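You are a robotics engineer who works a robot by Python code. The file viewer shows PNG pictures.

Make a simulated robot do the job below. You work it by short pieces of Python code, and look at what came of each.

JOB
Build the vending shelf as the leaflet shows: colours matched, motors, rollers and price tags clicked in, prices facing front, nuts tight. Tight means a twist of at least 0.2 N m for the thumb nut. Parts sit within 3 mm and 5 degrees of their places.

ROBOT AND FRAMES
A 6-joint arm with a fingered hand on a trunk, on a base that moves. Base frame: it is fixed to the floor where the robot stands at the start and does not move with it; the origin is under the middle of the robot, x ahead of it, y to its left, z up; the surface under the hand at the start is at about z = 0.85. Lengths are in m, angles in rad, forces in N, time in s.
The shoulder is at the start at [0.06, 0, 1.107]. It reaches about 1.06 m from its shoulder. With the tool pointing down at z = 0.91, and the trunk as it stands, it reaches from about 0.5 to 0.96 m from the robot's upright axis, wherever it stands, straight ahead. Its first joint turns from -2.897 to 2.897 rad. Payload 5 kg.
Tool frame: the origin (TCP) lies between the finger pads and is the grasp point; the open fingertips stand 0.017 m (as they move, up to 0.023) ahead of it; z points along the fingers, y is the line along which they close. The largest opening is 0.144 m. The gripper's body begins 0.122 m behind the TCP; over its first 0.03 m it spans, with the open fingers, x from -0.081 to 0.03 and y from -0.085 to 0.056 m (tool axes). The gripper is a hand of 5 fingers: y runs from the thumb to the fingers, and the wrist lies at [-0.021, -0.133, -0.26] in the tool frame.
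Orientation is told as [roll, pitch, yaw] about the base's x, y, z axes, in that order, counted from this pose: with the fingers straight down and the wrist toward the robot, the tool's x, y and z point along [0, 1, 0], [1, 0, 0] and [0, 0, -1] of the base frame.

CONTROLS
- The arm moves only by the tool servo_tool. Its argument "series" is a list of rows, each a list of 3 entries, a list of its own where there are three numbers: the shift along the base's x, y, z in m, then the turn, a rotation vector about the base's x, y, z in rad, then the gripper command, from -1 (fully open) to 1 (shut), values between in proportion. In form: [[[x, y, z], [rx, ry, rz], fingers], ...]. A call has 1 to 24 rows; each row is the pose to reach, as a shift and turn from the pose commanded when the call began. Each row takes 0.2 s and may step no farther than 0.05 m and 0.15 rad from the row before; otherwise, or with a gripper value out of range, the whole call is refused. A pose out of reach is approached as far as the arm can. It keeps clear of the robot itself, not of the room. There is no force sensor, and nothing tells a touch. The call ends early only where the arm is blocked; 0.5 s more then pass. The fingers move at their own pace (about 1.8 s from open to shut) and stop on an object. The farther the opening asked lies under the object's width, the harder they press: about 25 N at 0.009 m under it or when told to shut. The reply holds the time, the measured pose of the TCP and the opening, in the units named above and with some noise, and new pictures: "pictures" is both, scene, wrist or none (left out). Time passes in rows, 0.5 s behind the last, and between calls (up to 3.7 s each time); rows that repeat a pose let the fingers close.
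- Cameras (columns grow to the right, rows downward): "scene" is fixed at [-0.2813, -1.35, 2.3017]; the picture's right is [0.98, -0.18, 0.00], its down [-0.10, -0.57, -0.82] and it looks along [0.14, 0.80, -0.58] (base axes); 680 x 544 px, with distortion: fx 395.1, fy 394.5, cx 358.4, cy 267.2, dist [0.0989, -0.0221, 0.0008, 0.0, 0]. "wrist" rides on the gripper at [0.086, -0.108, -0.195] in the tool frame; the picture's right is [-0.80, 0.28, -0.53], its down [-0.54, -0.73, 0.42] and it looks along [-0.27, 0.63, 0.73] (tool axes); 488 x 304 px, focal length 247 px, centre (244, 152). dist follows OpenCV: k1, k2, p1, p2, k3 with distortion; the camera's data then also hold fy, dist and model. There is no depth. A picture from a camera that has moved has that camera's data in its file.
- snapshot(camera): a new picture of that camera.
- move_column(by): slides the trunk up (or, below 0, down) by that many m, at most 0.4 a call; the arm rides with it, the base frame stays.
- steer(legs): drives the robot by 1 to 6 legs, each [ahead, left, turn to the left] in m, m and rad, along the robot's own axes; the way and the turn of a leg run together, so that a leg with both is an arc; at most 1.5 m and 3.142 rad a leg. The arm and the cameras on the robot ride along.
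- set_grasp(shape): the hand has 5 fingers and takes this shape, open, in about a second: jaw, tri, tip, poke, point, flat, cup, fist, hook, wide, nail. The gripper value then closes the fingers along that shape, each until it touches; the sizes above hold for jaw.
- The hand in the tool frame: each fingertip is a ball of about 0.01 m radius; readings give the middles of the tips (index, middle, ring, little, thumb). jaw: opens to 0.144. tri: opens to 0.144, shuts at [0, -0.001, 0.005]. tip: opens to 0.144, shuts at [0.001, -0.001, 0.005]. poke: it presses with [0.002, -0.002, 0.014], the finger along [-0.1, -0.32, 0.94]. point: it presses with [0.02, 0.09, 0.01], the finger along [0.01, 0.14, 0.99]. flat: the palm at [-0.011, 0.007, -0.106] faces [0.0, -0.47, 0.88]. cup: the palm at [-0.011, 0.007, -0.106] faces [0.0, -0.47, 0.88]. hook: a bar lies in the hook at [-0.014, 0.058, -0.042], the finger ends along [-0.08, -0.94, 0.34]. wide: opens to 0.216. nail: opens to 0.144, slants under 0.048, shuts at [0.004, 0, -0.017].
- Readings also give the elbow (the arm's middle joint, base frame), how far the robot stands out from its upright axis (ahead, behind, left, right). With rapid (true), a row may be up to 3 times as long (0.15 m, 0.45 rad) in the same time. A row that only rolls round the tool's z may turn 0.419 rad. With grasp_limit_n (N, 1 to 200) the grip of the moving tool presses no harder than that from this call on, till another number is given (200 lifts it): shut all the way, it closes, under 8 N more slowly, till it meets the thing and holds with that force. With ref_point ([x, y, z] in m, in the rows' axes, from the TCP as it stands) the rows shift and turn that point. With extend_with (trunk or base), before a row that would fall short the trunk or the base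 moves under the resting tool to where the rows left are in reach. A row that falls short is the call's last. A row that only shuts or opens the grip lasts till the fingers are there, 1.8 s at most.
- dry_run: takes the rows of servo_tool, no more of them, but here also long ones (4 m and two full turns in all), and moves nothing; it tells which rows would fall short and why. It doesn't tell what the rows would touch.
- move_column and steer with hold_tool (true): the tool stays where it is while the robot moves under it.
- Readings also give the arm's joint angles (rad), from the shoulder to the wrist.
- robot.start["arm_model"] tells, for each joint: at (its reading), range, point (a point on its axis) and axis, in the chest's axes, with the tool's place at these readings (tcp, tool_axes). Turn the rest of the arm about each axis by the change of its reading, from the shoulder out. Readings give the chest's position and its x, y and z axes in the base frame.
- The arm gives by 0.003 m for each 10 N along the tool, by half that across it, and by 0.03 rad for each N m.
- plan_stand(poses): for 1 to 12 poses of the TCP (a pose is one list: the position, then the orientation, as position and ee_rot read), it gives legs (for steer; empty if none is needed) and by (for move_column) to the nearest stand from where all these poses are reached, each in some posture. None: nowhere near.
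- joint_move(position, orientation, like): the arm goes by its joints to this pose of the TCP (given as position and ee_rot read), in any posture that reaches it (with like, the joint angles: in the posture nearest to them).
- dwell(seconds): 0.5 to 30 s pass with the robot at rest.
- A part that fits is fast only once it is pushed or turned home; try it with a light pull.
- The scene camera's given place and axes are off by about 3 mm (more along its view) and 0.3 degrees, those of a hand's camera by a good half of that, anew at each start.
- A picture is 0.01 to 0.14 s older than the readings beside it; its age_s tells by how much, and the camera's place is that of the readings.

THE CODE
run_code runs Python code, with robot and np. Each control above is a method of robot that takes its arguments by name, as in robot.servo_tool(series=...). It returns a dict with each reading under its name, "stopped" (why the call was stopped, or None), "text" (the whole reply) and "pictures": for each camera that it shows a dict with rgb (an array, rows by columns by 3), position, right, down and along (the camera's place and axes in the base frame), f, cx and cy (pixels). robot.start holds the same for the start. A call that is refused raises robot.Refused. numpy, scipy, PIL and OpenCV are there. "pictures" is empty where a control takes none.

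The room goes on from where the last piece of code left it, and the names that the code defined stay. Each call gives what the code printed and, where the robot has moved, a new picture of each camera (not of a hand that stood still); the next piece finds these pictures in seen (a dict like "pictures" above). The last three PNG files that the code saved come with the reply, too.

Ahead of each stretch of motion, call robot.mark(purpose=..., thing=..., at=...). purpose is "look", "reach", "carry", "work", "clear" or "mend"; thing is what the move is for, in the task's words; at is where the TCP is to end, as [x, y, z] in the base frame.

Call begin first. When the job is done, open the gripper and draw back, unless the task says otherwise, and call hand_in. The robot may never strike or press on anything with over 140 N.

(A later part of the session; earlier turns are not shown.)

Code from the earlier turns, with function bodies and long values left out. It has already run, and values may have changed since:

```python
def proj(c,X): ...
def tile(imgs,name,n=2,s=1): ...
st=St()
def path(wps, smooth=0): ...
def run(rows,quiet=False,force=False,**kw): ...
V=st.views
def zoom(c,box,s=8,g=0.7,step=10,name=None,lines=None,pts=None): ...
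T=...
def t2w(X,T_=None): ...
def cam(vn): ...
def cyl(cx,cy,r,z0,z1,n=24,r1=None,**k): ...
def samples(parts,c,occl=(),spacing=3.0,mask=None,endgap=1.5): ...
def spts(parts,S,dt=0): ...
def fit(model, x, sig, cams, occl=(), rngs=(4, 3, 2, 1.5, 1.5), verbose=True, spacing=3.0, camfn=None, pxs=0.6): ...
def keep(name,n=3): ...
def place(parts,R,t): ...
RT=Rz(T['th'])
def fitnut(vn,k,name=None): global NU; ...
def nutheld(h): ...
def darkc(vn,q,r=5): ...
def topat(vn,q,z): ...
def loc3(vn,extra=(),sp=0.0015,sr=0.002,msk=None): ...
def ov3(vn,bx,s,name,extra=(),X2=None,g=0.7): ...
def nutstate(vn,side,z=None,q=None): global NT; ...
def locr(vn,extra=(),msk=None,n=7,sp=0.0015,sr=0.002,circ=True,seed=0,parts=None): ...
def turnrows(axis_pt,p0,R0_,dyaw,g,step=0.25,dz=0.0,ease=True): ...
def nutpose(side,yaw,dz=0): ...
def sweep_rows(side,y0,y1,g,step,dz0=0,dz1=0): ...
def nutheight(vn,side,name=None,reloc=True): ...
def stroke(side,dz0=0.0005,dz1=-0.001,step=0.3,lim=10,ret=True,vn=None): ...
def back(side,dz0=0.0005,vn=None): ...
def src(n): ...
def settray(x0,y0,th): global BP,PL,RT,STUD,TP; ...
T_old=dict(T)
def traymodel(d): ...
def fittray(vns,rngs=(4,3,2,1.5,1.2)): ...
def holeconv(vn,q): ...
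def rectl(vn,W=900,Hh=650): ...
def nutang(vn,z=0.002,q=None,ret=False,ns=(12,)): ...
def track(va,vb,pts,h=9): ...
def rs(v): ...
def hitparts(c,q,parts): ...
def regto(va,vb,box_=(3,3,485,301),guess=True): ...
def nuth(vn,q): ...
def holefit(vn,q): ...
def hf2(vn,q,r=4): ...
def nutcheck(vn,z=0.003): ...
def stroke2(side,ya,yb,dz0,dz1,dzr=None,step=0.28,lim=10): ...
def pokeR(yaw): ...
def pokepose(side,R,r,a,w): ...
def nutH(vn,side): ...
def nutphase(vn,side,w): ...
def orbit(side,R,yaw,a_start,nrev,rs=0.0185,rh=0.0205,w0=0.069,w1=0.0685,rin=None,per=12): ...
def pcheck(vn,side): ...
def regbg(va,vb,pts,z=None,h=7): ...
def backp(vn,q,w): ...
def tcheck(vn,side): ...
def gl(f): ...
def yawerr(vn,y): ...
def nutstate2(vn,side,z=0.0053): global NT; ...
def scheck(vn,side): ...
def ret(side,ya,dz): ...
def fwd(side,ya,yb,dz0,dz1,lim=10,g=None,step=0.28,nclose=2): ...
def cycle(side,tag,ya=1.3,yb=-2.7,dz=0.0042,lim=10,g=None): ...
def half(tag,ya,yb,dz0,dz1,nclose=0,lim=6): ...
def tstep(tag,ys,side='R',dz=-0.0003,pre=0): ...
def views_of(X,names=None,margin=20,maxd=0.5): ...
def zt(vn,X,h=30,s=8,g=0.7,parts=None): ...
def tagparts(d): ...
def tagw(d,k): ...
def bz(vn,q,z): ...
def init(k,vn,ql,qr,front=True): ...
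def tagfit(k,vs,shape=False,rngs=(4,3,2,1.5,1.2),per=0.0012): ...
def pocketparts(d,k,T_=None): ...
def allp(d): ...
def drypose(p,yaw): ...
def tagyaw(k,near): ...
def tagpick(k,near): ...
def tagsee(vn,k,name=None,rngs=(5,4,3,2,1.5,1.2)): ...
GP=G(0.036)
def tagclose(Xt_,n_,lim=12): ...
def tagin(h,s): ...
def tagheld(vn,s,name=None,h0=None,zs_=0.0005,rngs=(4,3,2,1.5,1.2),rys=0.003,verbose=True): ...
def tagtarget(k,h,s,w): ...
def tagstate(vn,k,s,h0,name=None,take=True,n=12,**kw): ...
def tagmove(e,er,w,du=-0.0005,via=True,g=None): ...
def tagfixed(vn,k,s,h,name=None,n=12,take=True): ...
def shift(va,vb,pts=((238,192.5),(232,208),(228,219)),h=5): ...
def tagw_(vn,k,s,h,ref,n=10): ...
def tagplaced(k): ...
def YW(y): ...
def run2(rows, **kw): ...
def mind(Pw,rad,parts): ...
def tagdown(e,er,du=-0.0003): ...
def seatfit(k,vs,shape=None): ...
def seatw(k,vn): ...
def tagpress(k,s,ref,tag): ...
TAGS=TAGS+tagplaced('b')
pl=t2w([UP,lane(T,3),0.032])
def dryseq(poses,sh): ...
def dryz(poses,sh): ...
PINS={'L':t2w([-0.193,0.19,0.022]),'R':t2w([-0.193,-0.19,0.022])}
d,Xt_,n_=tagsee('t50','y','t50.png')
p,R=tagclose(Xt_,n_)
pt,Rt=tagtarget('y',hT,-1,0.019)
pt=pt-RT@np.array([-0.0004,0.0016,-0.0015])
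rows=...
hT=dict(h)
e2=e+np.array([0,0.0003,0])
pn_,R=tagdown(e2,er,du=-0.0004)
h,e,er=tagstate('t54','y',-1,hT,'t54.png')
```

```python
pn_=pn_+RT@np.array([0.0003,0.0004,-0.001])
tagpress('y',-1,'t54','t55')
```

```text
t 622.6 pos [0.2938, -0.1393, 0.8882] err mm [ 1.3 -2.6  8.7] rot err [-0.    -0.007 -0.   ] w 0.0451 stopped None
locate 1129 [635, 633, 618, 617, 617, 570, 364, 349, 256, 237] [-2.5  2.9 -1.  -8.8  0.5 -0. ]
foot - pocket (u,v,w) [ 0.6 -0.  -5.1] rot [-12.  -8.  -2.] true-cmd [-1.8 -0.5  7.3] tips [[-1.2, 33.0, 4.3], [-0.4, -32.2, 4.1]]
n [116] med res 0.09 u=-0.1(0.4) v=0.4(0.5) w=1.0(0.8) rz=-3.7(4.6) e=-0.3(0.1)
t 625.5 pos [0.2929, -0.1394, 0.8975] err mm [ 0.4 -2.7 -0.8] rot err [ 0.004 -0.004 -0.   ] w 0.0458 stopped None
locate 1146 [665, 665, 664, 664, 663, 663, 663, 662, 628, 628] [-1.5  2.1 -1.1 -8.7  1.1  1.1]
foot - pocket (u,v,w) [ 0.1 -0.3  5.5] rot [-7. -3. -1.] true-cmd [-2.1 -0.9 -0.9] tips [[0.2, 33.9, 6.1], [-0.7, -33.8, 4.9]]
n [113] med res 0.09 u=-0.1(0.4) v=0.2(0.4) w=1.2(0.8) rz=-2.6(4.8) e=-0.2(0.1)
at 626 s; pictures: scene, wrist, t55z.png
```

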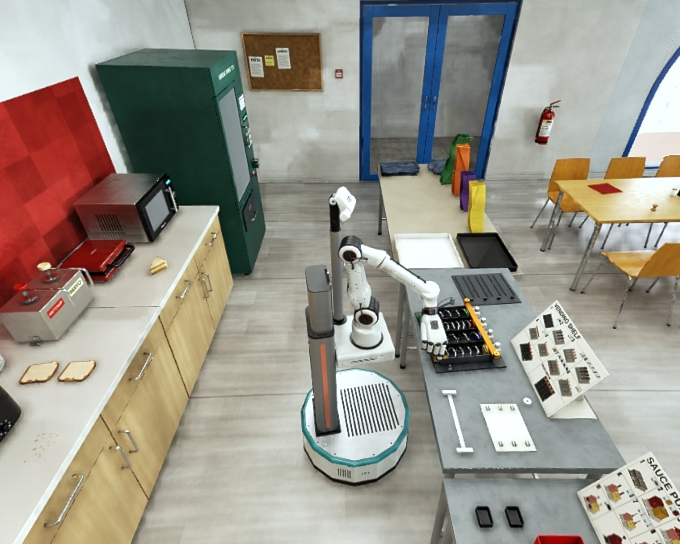

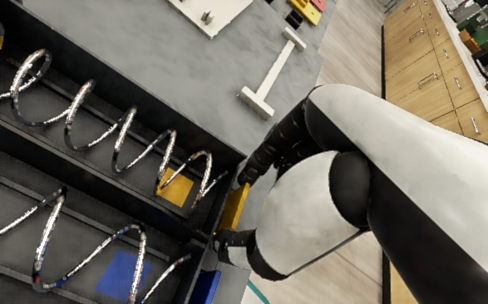

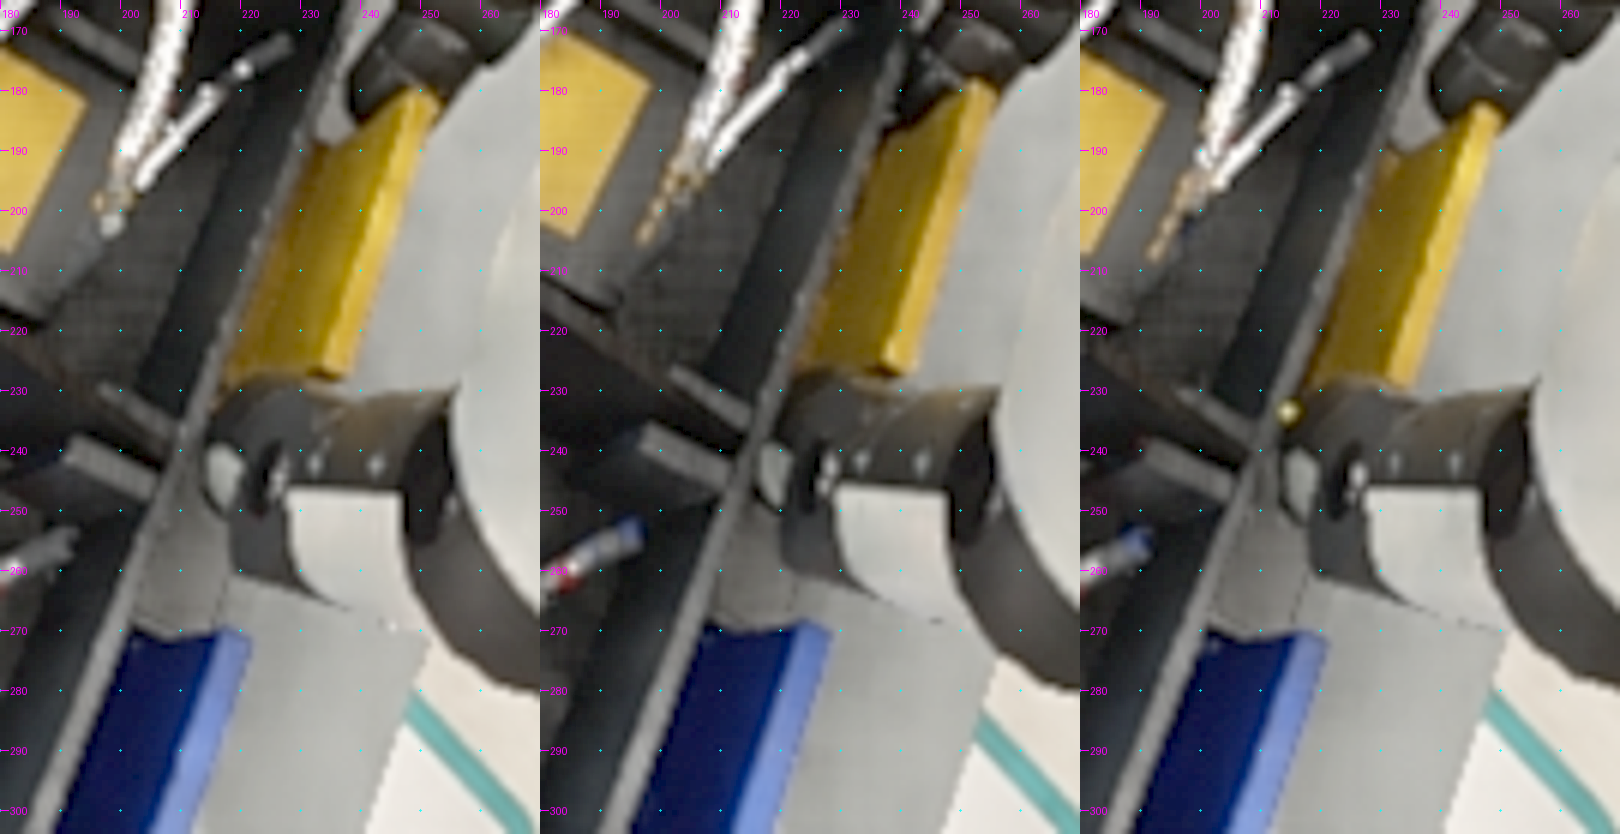

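```python
TAGS=TAGS+tagplaced('y')
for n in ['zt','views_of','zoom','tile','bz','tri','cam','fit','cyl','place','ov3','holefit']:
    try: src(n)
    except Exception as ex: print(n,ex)
RA=np.array([0.598,-0.420,0.858]); RB=np.array([0.46,0.37,0.858])
print(views_of(RA)); print(views_of(RB))
```

```text
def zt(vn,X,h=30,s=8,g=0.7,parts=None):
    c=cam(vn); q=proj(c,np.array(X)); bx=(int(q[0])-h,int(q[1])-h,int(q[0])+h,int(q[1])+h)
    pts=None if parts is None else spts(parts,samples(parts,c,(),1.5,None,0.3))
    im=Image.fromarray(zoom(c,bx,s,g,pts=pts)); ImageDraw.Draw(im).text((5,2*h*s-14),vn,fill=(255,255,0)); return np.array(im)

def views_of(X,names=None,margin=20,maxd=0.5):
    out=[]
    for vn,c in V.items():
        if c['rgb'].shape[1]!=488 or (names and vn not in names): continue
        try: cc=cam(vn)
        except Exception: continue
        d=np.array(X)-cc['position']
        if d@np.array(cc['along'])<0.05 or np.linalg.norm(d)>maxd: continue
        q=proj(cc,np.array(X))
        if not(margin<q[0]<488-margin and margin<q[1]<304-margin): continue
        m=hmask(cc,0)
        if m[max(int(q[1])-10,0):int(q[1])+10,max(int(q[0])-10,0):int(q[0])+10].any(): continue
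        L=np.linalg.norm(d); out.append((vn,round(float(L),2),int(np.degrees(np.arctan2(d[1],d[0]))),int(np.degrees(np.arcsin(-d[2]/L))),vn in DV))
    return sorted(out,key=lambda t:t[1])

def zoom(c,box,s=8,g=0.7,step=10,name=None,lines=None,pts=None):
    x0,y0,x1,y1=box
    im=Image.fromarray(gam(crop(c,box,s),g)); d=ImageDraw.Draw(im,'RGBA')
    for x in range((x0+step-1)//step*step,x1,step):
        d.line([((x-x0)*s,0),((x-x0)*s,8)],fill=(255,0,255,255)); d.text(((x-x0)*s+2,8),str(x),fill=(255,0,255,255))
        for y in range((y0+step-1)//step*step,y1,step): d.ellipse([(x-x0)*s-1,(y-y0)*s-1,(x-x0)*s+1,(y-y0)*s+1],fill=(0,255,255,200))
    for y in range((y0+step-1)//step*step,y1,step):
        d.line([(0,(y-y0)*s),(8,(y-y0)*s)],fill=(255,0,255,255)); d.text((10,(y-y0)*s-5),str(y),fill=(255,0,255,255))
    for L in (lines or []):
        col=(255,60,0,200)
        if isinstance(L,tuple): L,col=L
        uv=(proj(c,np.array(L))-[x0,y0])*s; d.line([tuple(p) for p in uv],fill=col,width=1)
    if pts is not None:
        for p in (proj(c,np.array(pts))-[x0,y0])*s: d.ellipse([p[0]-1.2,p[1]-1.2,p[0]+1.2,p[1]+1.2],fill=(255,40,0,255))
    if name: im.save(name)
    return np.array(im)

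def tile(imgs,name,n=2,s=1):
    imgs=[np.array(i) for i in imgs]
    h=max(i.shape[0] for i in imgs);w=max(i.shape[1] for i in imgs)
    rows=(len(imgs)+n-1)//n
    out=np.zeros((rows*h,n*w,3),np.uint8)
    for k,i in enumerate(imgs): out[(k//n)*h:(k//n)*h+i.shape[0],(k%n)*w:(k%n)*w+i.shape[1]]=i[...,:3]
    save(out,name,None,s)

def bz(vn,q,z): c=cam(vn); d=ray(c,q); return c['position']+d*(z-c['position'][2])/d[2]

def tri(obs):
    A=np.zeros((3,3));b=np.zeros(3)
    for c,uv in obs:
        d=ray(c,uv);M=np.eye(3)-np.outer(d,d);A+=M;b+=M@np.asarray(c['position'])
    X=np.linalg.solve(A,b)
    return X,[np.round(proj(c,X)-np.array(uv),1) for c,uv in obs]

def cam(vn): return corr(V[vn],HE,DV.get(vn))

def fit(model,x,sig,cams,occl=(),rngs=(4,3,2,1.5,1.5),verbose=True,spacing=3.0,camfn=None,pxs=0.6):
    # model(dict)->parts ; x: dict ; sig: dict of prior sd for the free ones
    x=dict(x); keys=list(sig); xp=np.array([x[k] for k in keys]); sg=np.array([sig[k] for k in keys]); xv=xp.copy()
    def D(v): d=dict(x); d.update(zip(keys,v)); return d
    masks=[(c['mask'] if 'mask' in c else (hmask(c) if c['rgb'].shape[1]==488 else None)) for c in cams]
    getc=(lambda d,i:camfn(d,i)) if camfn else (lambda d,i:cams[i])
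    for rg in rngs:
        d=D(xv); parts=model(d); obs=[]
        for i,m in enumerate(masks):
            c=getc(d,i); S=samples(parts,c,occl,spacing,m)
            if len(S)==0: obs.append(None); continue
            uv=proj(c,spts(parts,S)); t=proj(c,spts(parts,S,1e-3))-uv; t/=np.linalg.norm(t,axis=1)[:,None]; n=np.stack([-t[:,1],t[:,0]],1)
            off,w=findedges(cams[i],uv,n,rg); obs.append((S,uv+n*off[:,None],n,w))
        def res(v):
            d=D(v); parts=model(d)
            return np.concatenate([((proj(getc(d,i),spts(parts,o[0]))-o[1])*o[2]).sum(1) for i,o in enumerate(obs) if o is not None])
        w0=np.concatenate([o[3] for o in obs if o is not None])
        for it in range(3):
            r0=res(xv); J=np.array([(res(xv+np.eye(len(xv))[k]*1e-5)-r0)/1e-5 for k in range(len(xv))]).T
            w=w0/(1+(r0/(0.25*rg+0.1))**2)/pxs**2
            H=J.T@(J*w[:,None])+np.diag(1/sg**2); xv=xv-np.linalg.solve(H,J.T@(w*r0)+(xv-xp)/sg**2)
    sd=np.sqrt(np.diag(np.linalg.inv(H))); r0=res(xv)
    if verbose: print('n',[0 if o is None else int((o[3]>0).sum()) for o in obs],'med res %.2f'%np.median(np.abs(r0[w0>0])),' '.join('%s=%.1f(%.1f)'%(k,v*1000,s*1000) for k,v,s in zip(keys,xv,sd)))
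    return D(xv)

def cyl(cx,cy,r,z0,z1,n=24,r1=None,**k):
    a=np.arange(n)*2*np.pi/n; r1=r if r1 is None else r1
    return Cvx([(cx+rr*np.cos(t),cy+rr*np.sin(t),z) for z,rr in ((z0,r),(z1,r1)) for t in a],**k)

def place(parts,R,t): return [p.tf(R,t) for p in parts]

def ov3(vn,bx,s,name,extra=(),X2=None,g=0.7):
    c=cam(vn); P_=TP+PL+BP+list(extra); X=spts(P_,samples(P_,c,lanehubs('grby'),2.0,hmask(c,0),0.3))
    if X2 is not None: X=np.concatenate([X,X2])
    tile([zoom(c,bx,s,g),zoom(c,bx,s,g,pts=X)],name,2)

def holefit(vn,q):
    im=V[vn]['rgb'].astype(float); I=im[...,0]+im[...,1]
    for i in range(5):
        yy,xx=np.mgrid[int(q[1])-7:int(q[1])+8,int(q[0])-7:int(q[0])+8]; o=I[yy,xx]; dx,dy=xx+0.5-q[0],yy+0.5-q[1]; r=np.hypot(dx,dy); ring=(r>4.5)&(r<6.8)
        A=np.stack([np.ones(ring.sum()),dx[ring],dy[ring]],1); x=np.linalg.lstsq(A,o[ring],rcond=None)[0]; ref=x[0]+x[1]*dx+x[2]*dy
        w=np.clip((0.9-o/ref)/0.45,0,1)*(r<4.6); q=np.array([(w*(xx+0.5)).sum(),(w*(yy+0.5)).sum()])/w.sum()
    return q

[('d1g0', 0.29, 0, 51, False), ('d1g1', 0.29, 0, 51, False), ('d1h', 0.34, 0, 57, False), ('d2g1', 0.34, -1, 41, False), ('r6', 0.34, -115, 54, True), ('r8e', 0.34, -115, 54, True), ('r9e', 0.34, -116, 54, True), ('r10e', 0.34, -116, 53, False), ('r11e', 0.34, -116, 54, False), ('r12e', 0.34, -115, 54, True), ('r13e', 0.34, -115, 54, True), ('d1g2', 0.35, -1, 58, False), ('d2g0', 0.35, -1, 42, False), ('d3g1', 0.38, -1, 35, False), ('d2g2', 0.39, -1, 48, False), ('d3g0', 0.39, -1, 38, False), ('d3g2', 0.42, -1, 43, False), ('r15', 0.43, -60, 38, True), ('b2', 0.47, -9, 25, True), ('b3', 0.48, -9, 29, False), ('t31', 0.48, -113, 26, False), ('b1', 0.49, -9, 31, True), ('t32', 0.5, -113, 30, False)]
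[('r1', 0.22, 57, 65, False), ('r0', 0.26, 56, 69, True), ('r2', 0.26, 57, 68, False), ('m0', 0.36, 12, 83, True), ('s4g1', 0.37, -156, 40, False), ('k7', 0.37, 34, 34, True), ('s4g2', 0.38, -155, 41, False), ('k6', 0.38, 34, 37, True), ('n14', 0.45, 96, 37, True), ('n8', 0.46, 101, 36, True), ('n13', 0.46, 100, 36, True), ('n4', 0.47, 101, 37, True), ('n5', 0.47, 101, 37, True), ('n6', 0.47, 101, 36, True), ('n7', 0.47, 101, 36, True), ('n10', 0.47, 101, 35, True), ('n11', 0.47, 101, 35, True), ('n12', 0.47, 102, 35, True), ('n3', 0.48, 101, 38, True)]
at 626 s; pictures: none, as the robot has not moved
```

```python
tile([zt(v,RA,22,10,1.3) for v in ['d1g0','d1h','d2g1','r6','r12e','r15','d3g0','b2']],'a.png',4)
tile([zt(v,RB,28,8,1.3) for v in ['r1','r0','r2','m0','s4g1','k7','n14','n8']],'b.png',4)
```

```text
at 626 s; pictures: a.png, b.png
```

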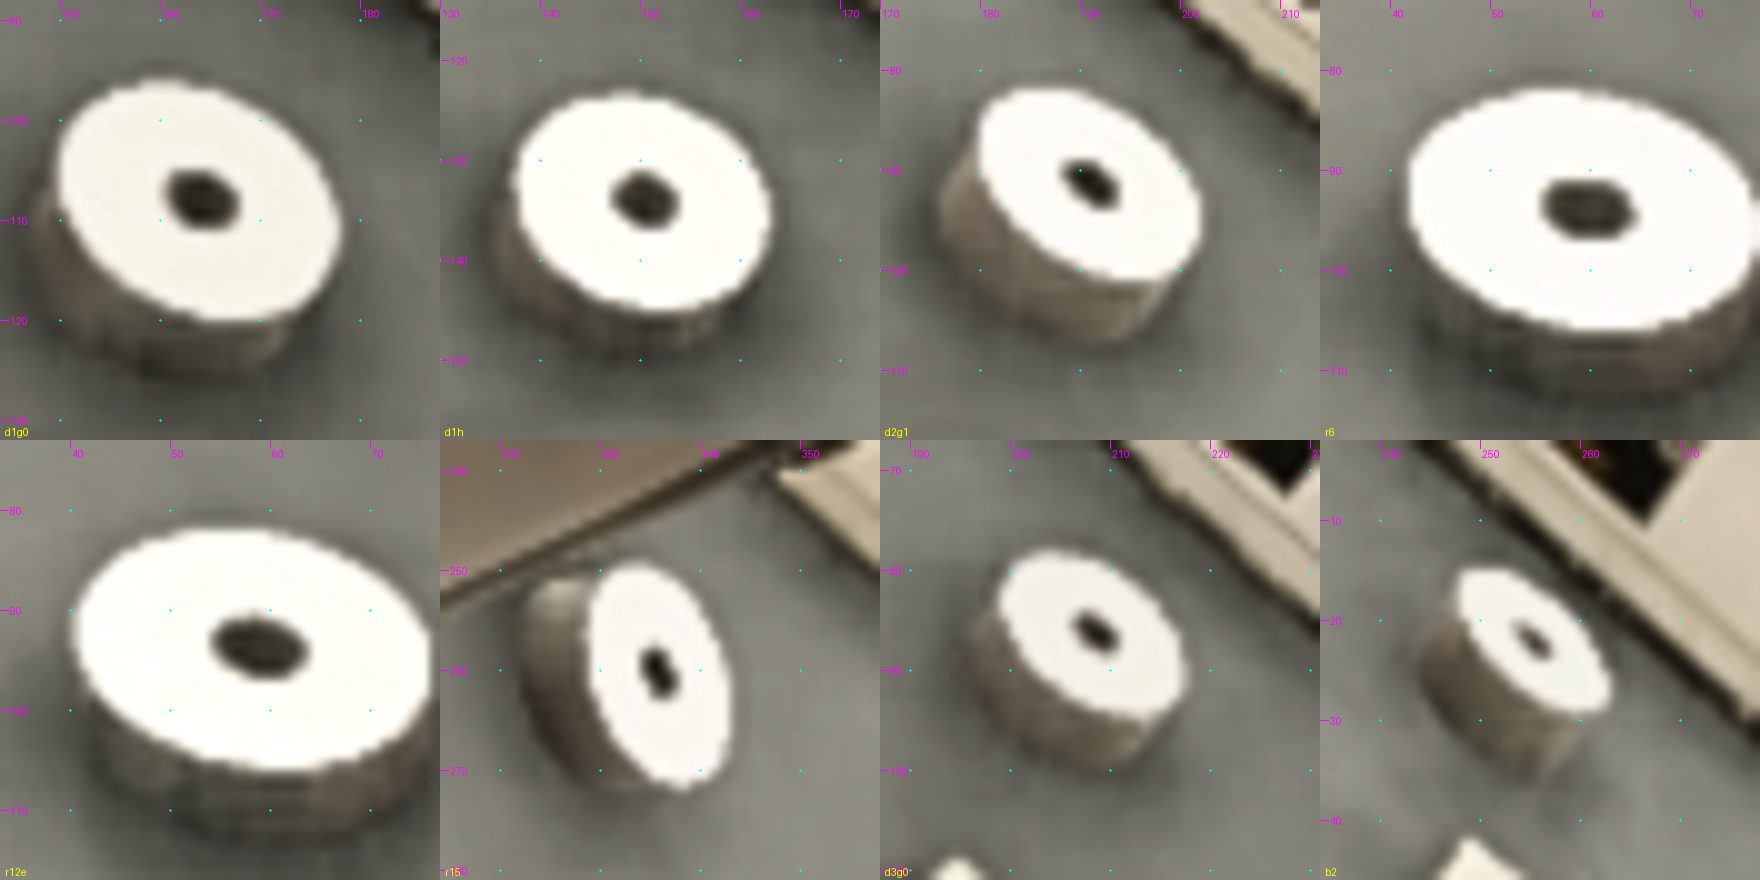

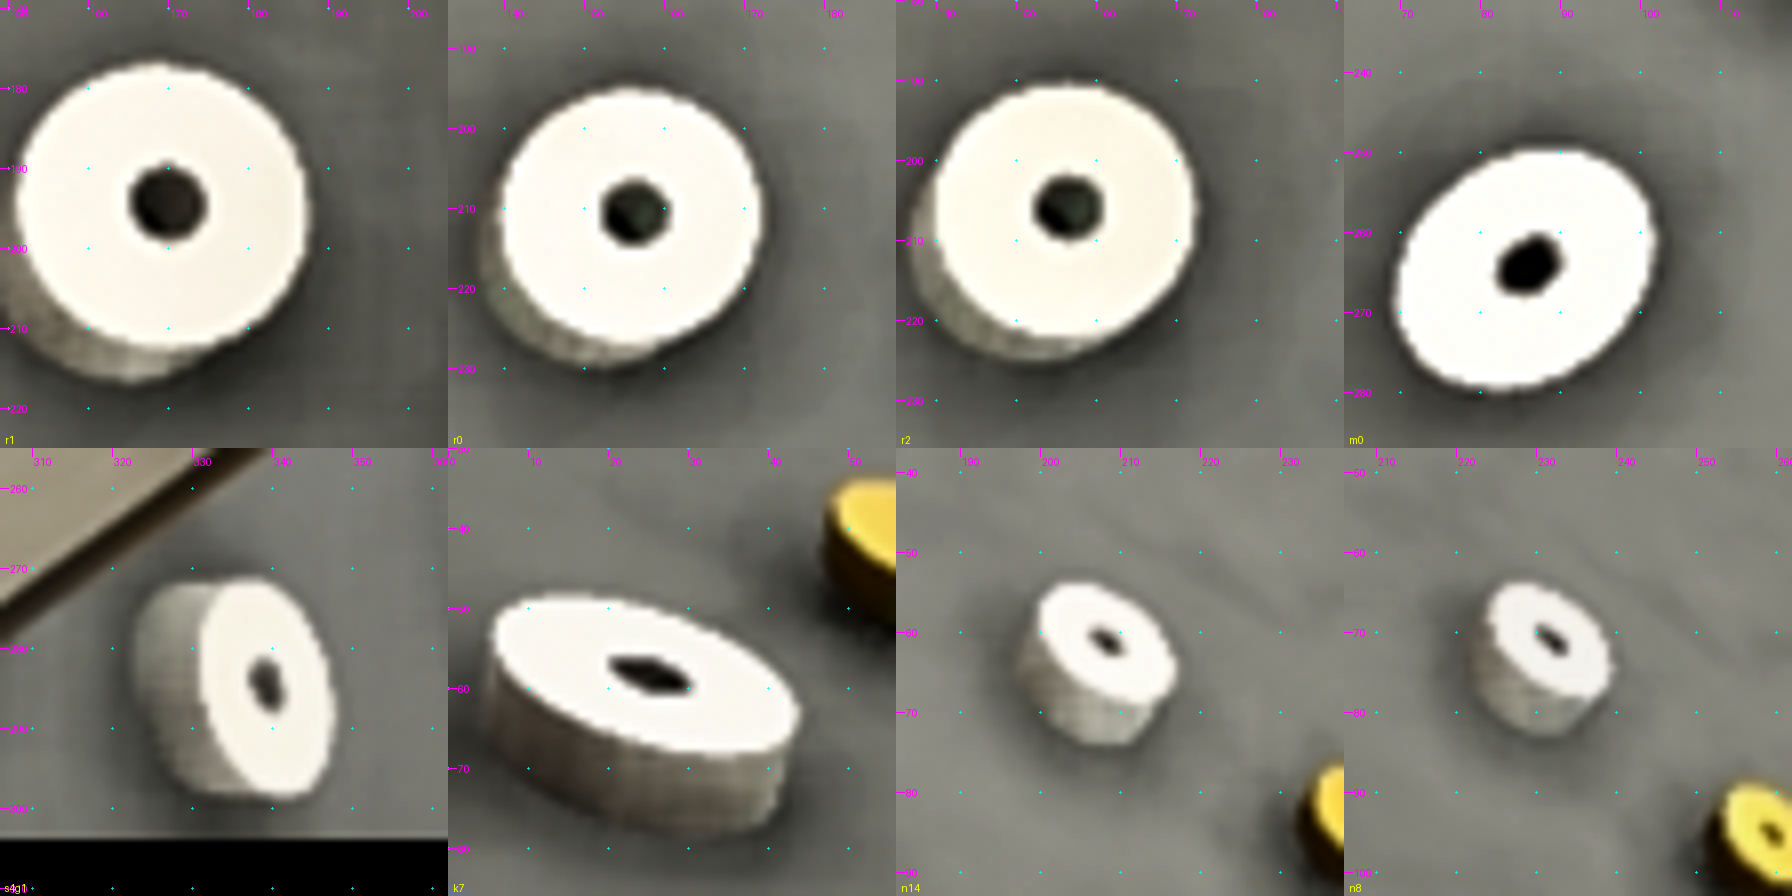

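```python
def rollparts(r,H_,rh=None):
    P=[cyl(0,0,r,0,H_,n=36)]
    return P
def fitroll(X,vs,r=0.015,H_=0.013,free=True):
    cs=[cam(v) for v in vs]
    x=dict(x=X[0],y=X[1],r=r,H=H_,z=0.8488); sig=dict(x=.005,y=.005,z=.0005)
    if free: sig.update(r=.002,H=.003)
    for i,v in enumerate(vs):
        x['a%d'%i]=0;x['b%d'%i]=0; sig['a%d'%i]=.001; sig['b%d'%i]=.001
    def camfn(d,i):
        c=dict(cs[i]); c['position']=np.array(c['position'])+d['a%d'%i]*np.array(c['right'])+d['b%d'%i]*np.array(c['down']); return c
    model=lambda d:place(rollparts(d['r'],d['H']),np.eye(3),np.array([d['x'],d['y'],d['z']]))
    d=fit(model,x,sig,cs,rngs=(5,4,3,2,1.5,1.2),spacing=1.0,camfn=camfn); P_=model(d)
    ims=[]
    for i,v in enumerate(vs):
        c=camfn(d,i); q=proj(c,np.array([d['x'],d['y'],0.857])); bx=(int(q[0])-24,int(q[1])-24,int(q[0])+24,int(q[1])+24)
        ims.append(zoom(c,bx,9,1.0,pts=spts(P_,samples(P_,c,(),1.5,None,0.3))))
    return d,ims
dA,iA=fitroll(RA,['d1g0','d1h','d2g1','r6','r12e','r15','d3g0','b2'])
dB,iB=fitroll(RB,['r1','r0','r2','m0','s4g1','k7','n14','n8'])
tile(iA+iB,'a.png',4)
```

```text
n [62, 56, 64, 60, 59, 56, 62, 47] med res 0.13 x=595.6(0.4) y=-416.7(0.4) z=849.0(0.4) r=15.2(0.0) H=13.7(0.3) a0=-0.1(0.4) b0=0.4(0.4) a1=-0.7(0.4) b1=0.7(0.4) a2=-0.5(0.4) b2=1.2(0.4) a3=-0.7(0.5) b3=0.7(0.4) a4=0.7(0.5) b4=0.9(0.4) a5=1.4(0.4) b5=-1.3(0.5) a6=0.1(0.4) b6=0.5(0.4) a7=1.0(0.4) b7=-0.5(0.5)
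n [60, 54, 57, 51, 65, 67, 57, 49] med res 0.12 x=453.3(0.3) y=369.1(0.4) z=848.5(0.4) r=15.3(0.0) H=13.3(0.2) a0=0.7(0.4) b0=0.8(0.4) a1=-0.8(0.4) b1=-0.6(0.4) a2=0.6(0.4) b2=0.6(0.4) a3=0.7(0.4) b3=0.4(0.4) a4=1.1(0.4) b4=0.2(0.4) a5=-0.4(0.5) b5=-0.8(0.4) a6=-0.2(0.4) b6=0.1(0.4) a7=0.4(0.4) b7=0.3(0.4)
at 626 s; pictures: a.png
```

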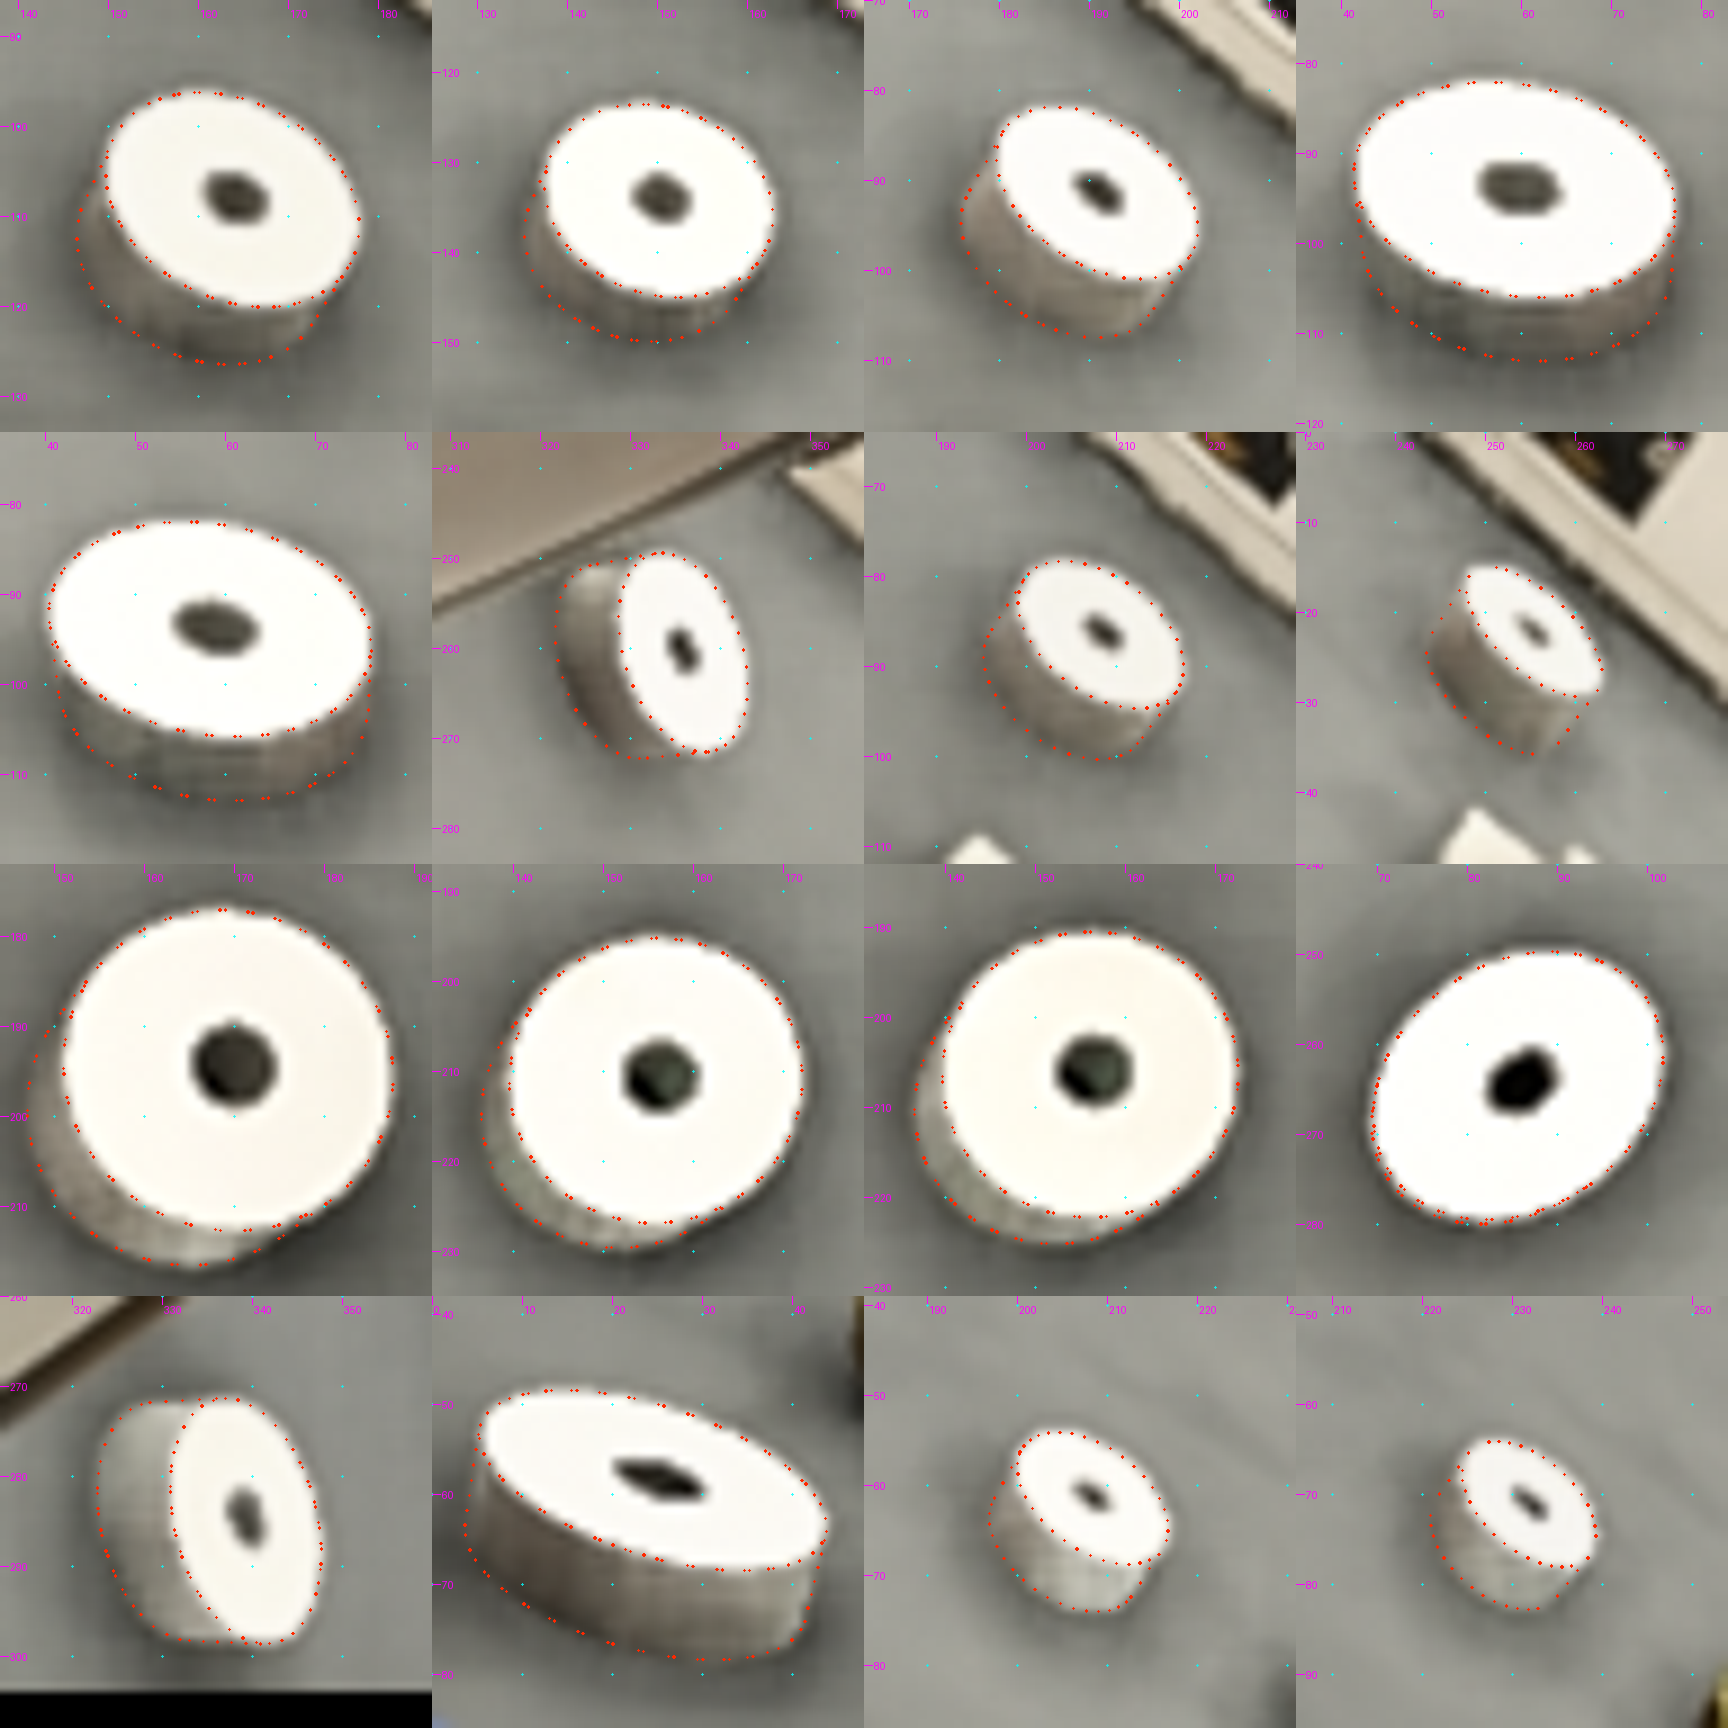

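```python
print(PINS, T, T_old)
def t2w_old(X):
    c,s=np.cos(T_old['th']),np.sin(T_old['th']); X=np.array(X,float)
    return np.array([T_old['x0']+c*X[0]-s*X[1],T_old['y0']+s*X[0]+c*X[1],T_old['z0']+X[2]])
pl_o=t2w_old([-0.193,0.1898,0.01]); pr_o=t2w_old([-0.193,-0.1898,0.01]); pl_n=t2w([-0.193,0.1898,0.01]); pr_n=t2w([-0.193,-0.1898,0.01])
names=list(V); i12=names.index('n12')
print(names[-80:])
print([v for v in views_of(pl_o,names[:i12])]); print([v for v in views_of(pr_o,names[:i12])])
print([v for v in views_of(pl_n,names[i12:])]); print([v for v in views_of(pr_n,names[i12:])])
```

```text
{'L': array([0.3601, 0.1756, 0.8823]), 'R': array([ 0.3417, -0.2039,  0.8823])} {'x0': np.float64(0.5436754364958039), 'y0': np.float64(-0.023461891718640868), 'z0': np.float64(0.8603191559101976), 'th': np.float64(-0.048375988764753436), 'p': np.float64(0.08505942947771912), 'squ': np.float64(-0.18985418017955968), 'sqh': np.float64(0.015142772764596387), 'ru1': np.float64(-0.014993144423651206), 'ru0': np.float64(-0.21445261952277686), 'rv': np.float64(0.02306212965377317), 'rh': np.float64(0.005399094110666173), 'nw': np.float64(0.010242926100937678), 'sw': np.float64(0.002661300144348523), 'wh': np.float64(0.04621083759679406), 'nh': np.float64(0.016729164849118783), 'pu1': np.float64(0.06055919514745694), 'pv': np.float64(0.025973981802834327), 'ph': np.float64(0.007563715463608535), 'bu': np.float64(-0.21944675731554927), 'bv': np.float64(0.003927842428242238), 'bh': np.float64(0.02744591813638531), 'fu': np.float64(-0.23261406585905406), 'tu0': np.float64(-0.25779333014558226), 'tv': np.float64(0.027301393987678977), 'tph': np.float64(0.007532777618288346), 'b0': np.float64(-0.26027725804636054), 'b1': np.float64(0.06303711596184945), 'bw': np.float64(0.2050354606606813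), 'pinu': np.float64(-0.1949245315580654), 'pinv': np.float64(0.1914570502366907), 'pinh': np.float64(0.022249217097088193), 'colh': np.float64(0.004141131833487986), 'su': np.float64(0.012147456249816729), 'sv': np.float64(0.18828359221947766), 'sh': np.float64(0.06764453544600023), 'poh': np.float64(0.04970285795413009), 'swv': np.float64(0.17178605297250277), 'swh': np.float64(0.04891455759942331), 'swu0': np.float64(-0.23294063816205896), 'swu1': np.float64(0.011117293981734628)} {'x0': np.float64(0.5484782041507895), 'y0': np.float64(-0.05306091709290133), 'z0': np.float64(0.8603191559101976), 'th': np.float64(-0.1438764306384995), 'p': np.float64(0.08505942947771912), 'squ': np.float64(-0.18985418017955968), 'sqh': np.float64(0.015142772764596387), 'ru1': np.float64(-0.014993144423651206), 'ru0': np.float64(-0.21445261952277686), 'rv': np.float64(0.02306212965377317), 'rh': np.float64(0.005399094110666173), 'nw': np.float64(0.010242926100937678), 'sw': np.float64(0.002661300144348523), 'wh': np.float64(0.04621083759679406), 'nh': np.float64(0.016729164849118783), 'pu1': np.float64(0.06055919514745694), 'pv': np.float64(0.025973981802834327), 'ph': np.float64(0.007563715463608535), 'bu': np.float64(-0.21944675731554927), 'bv': np.float64(0.003927842428242238), 'bh': np.float64(0.02744591813638531), 'fu': np.float64(-0.23261406585905406), 'tu0': np.float64(-0.25779333014558226), 'tv': np.float64(0.027301393987678977), 'tph': np.float64(0.007532777618288346), 'b0': np.float64(-0.26027725804636054), 'b1': np.float64(0.06303711596184945), 'bw': np.float64(0.2050354606606813), 'pinu': np.float64(-0.1949245315580654), 'pinv': np.float64(0.1914570502366907), 'pinh': np.float64(0.022249217097088193), 'colh': np.float64(0.004141131833487986), 'su': np.float64(0.012147456249816729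), 'sv': np.float64(0.18828359221947766), 'sh': np.float64(0.06764453544600023), 'poh': np.float64(0.04970285795413009), 'swv': np.float64(0.17178605297250277), 'swh': np.float64(0.04891455759942331), 'swu0': np.float64(-0.23294063816205896), 'swu1': np.float64(0.011117293981734628)}
['n14', 'n15', 'n16', 'n17', 'q1', 'q2', 'q3', 'q4', 'q5', 'q6', 'q7', 'q8', 'q9', 'q10', 'r0', 'r1', 'r2', 'r3', 'r4', 'r5', 'r6', 'r7', 'r8e', 'r8', 'r9e', 'r9', 'r10e', 'r10', 'r11e', 'r11', 'r12e', 'r12', 'r13a', 'r13e', 'r13', 'r14a', 'r14b', 'r15', 'r16', 'r17', 'r18', 't10', 't11', 't12', 't13', 't14', 't15', 't16', 't17', 't18', 't19', 't20', 't21', 't22', 't23', 't24', 't25', 't30', 't31', 't32', 't33', 't34', 't35a', 't35b', 't36', 't37', 't40', 't41', 't42', 't43', 't44', 't45a', 't45b', 't50', 't51', 't52', 't53', 't54', 't55a', 't55b']
[('n1', 0.19, 87, 85, True), ('n2', 0.22, 82, 85, False), ('n0', 0.24, 78, 86, True), ('k11', 0.25, -8, 25, False), ('k12', 0.25, -10, 25, True), ('k13', 0.25, -3, 19, True), ('k15', 0.25, -8, 26, True), ('k7', 0.26, -10, 47, True), ('k8', 0.26, -4, 48, True), ('k9', 0.26, 0, 46, True), ('k16', 0.26, -8, 28, True), ('k16b', 0.26, -8, 28, True), ('s1p2', 0.27, 70, 68, True), ('k6', 0.28, -11, 50, True), ('k10', 0.28, 0, 50, True), ('s1p1', 0.29, 70, 70, True), ('k5', 0.3, -19, 56, True), ('d1p13', 0.32, 82, 40, True), ('k14', 0.32, 26, 30, True), ('d1p12', 0.33, 82, 44, True), ('d1p4', 0.34, 81, 45, True), ('d1p8', 0.34, 82, 45, True), ('d1p9', 0.34, 82, 44, True), ('d1p10', 0.34, 82, 44, True), ('d1p11', 0.34, 82, 44, True), ('n7', 0.34, 132, 50, True), ('n8', 0.34, 132, 50, True), ('n10', 0.34, 132, 49, True), ('n11', 0.34, 133, 49, True), ('d1p3', 0.35, 82, 46, True), ('d1p5', 0.35, 81, 46, True), ('d1p6', 0.35, 81, 46, True), ('d1p7', 0.35, 82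, 45, True), ('n4', 0.35, 133, 50, True), ('n5', 0.35, 132, 51, True), ('n6', 0.35, 132, 50, True), ('d1p0', 0.36, 84, 47, True), ('d1p1', 0.36, 84, 46, True), ('d1p2', 0.36, 84, 46, True), ('n3', 0.36, 133, 52, True), ('d2p3', 0.38, 84, 34, True), ('d2p1', 0.4, 84, 38, True), ('d2p2', 0.4, 84, 36, True), ('d2p0', 0.42, 84, 40, True), ('d3p4', 0.45, 83, 29, True), ('d3p3', 0.46, 83, 31, True), ('d3p2', 0.47, 83, 32, True), ('d3p1', 0.48, 83, 34, True), ('d3p0', 0.49, 83, 32, True)]
[('d3p4', 0.22, 121, 85, True), ('d3p3', 0.24, 124, 85, True), ('d3p2', 0.25, 126, 85, True), ('d3p0', 0.27, 104, 82, True), ('d3p1', 0.27, 119, 86, True), ('b0', 0.35, -44, 54, True), ('t1', 0.43, 28, 57, True), ('w0', 0.45, 33, 59, True)]
[('n14', 0.33, 131, 51, True), ('n12', 0.36, 135, 45, True), ('n13', 0.36, 134, 46, True)]
[('t55a', 0.27, -103, 50, True), ('t54', 0.28, -103, 51, True), ('t55b', 0.28, -103, 51, True), ('t53', 0.29, -103, 53, True), ('t45a', 0.33, -100, 38, True), ('t44', 0.34, -100, 40, True), ('t45b', 0.34, -100, 40, True), ('t43', 0.35, -99, 41, True)]
at 626 s; pictures: none, as the robot has not moved
```

```python
tile([zt(v,pl_o,20,11,0.7) for v in ['n1','n0','k12','k13','k15','k7','k9','k16']]+[zt(v,pr_o,20,11,0.7) for v in ['d3p4','b0']]+[zt(v,pr_n,20,11,0.7) for v in ['t55a','t54']],'a.png',4)
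```

```text
at 626 s; pictures: a.png
```

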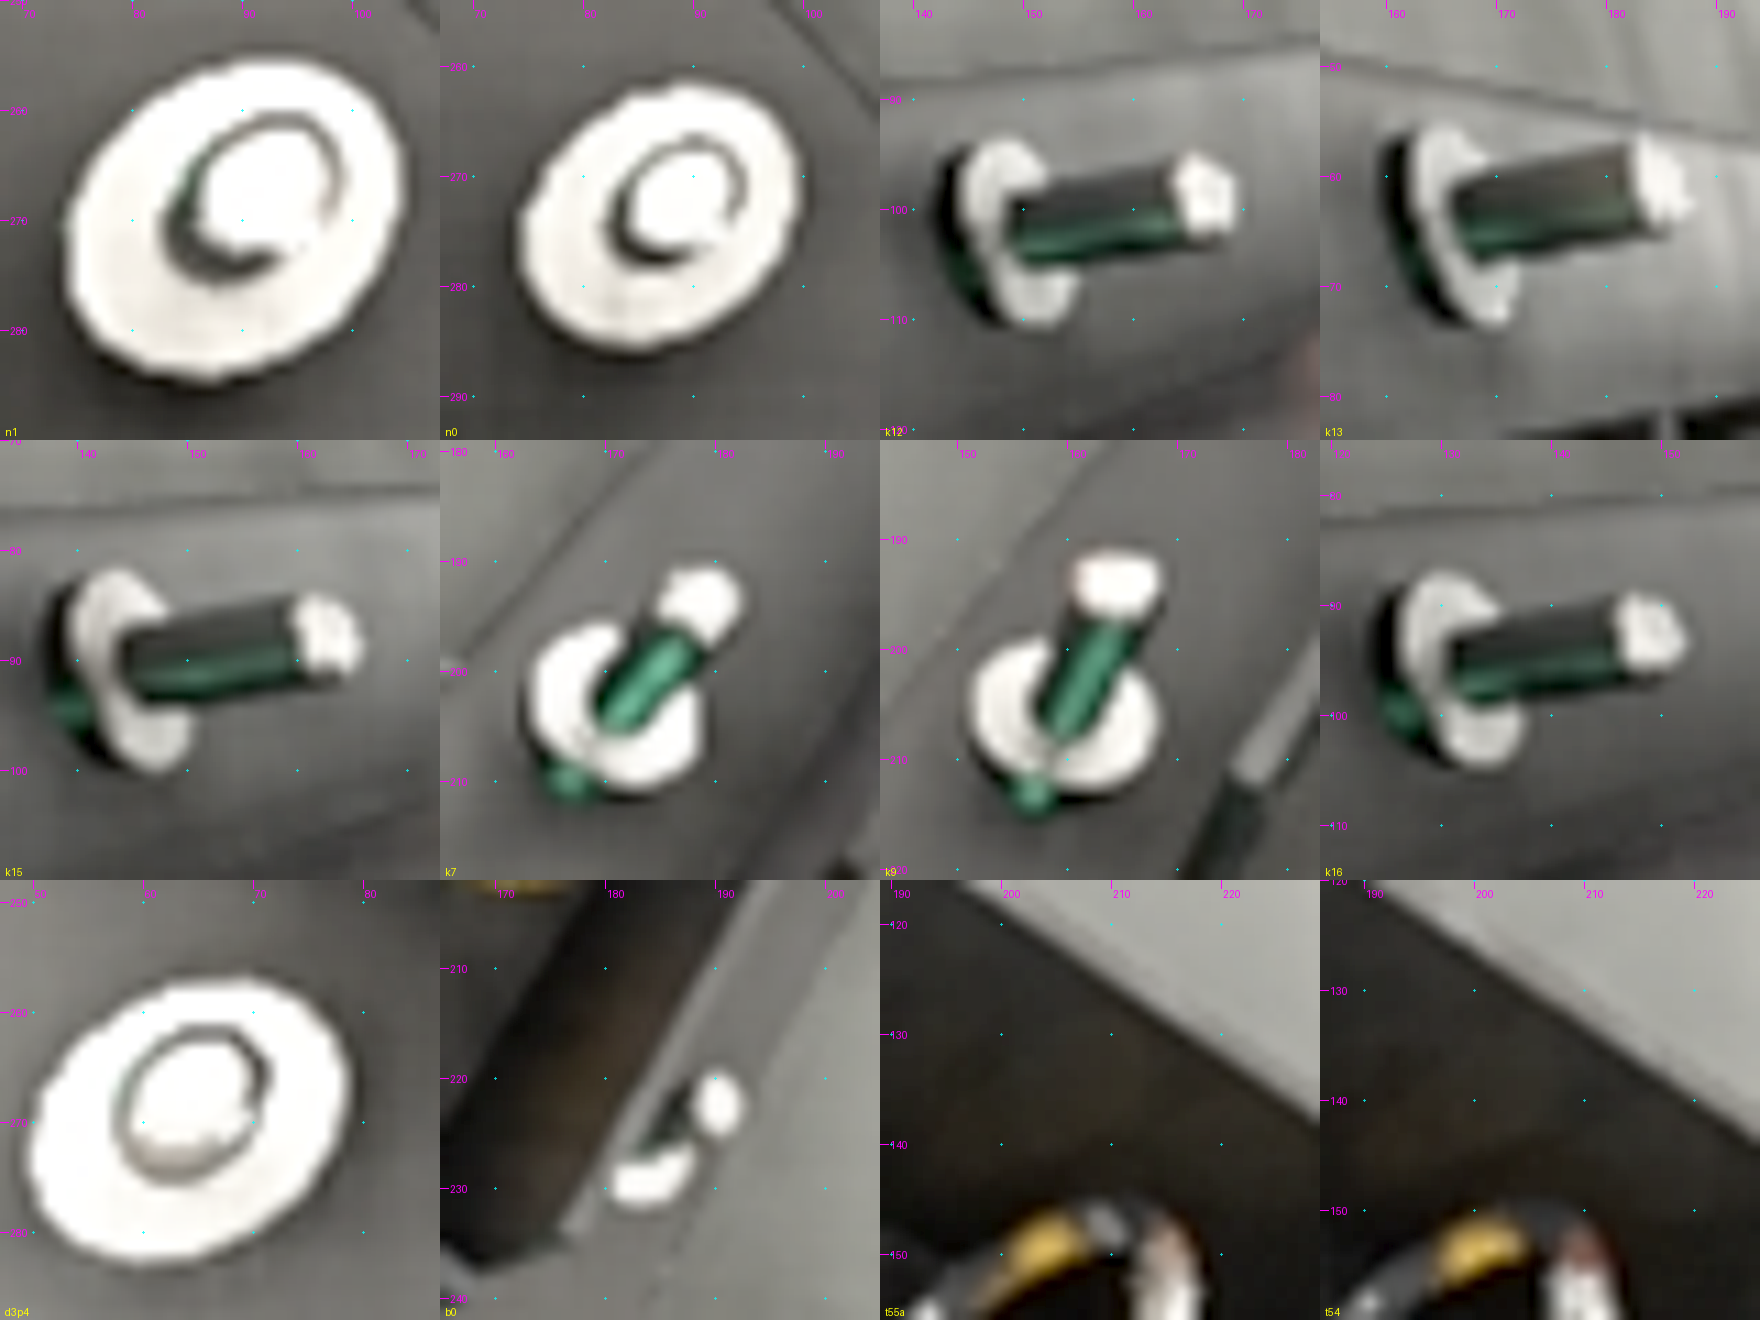

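```python
def pinparts(d):
    return [cyl(0,0,d['rc'],0,d['hc'],n=32),cyl(0,0,d['rp'],d['hc'],d['hp'],n=24),cyl(0,0,d['rp'],d['hp'],d['ht'],n=24,r1=d['rt'])]
def fitpin(s,vs,x0,free=True,tw=t2w_old,name=None):
    cs=[cam(v) for v in vs]
    x=dict(x0,u=-0.1935,v=s*0.190); sig=dict(u=.003,v=.003)
    if free: sig.update(rc=.001,hc=.002,rp=.001,hp=.003,ht=.003,rt=.001)
    for i,v in enumerate(vs):
        x['a%d'%i]=0;x['b%d'%i]=0; sig['a%d'%i]=.0007; sig['b%d'%i]=.0007
    def camfn(d,i):
        c=dict(cs[i]); c['position']=np.array(c['position'])+d['a%d'%i]*np.array(c['right'])+d['b%d'%i]*np.array(c['down']); return c
    model=lambda d:place(pinparts(d),np.eye(3),tw([d['u'],d['v'],0]))
    d=fit(model,x,sig,cs,rngs=(3,2,1.5,1.2,1.2),spacing=1.0,camfn=camfn); P_=model(d)
    ims=[]
    for i,v in enumerate(vs):
        c=camfn(d,i); q=proj(c,tw([d['u'],d['v'],0.01])); bx=(int(q[0])-20,int(q[1])-20,int(q[0])+20,int(q[1])+20)
        ims.append(zoom(c,bx,11,0.8,pts=spts(P_,samples(P_,c,(),1.0,None,0.3))))
    return d,ims
PN0=dict(rc=.0082,hc=.0025,rp=.0037,hp=.0195,ht=.0215,rt=.0028)
dL,iL=fitpin(1,['n1','n0','k12','k13','k15','k7','k9','k16','s1p2','s1p1','k5'],PN0)
PN={k:dL[k] for k in PN0}
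dR,iR=fitpin(-1,['d3p4','d3p3','d3p2','d3p1','d3p0'],PN,free=False)
tile(iL+iR,'a.png',4)
```

```text
n [117, 127, 71, 76, 81, 65, 72, 78, 87, 104, 58] med res 0.20 u=-193.6(0.2) v=190.9(0.2) rc=8.1(0.0) hc=3.3(0.1) rp=3.8(0.0) hp=19.8(0.1) ht=21.3(0.5) rt=2.8(0.1) a0=-0.5(0.3) b0=-0.5(0.2) a1=0.4(0.3) b1=0.1(0.2) a2=0.6(0.2) b2=-0.2(0.2) a3=0.0(0.2) b3=0.3(0.2) a4=0.3(0.2) b4=-0.1(0.2) a5=0.2(0.2) b5=-0.6(0.2) a6=0.3(0.2) b6=-0.3(0.2) a7=-0.0(0.2) b7=-0.1(0.2) a8=-0.3(0.3) b8=0.2(0.3) a9=0.0(0.3) b9=0.7(0.3) a10=0.3(0.2) b10=-0.1(0.3)
n [124, 127, 125, 120, 125] med res 0.17 u=-194.2(0.3) v=-190.9(0.2) a0=0.2(0.3) b0=-0.0(0.3) a1=0.2(0.3) b1=-0.1(0.3) a2=0.2(0.3) b2=-0.2(0.3) a3=0.1(0.3) b3=-0.2(0.3) a4=0.2(0.3) b4=-0.1(0.3)
at 626 s; pictures: a.png
```

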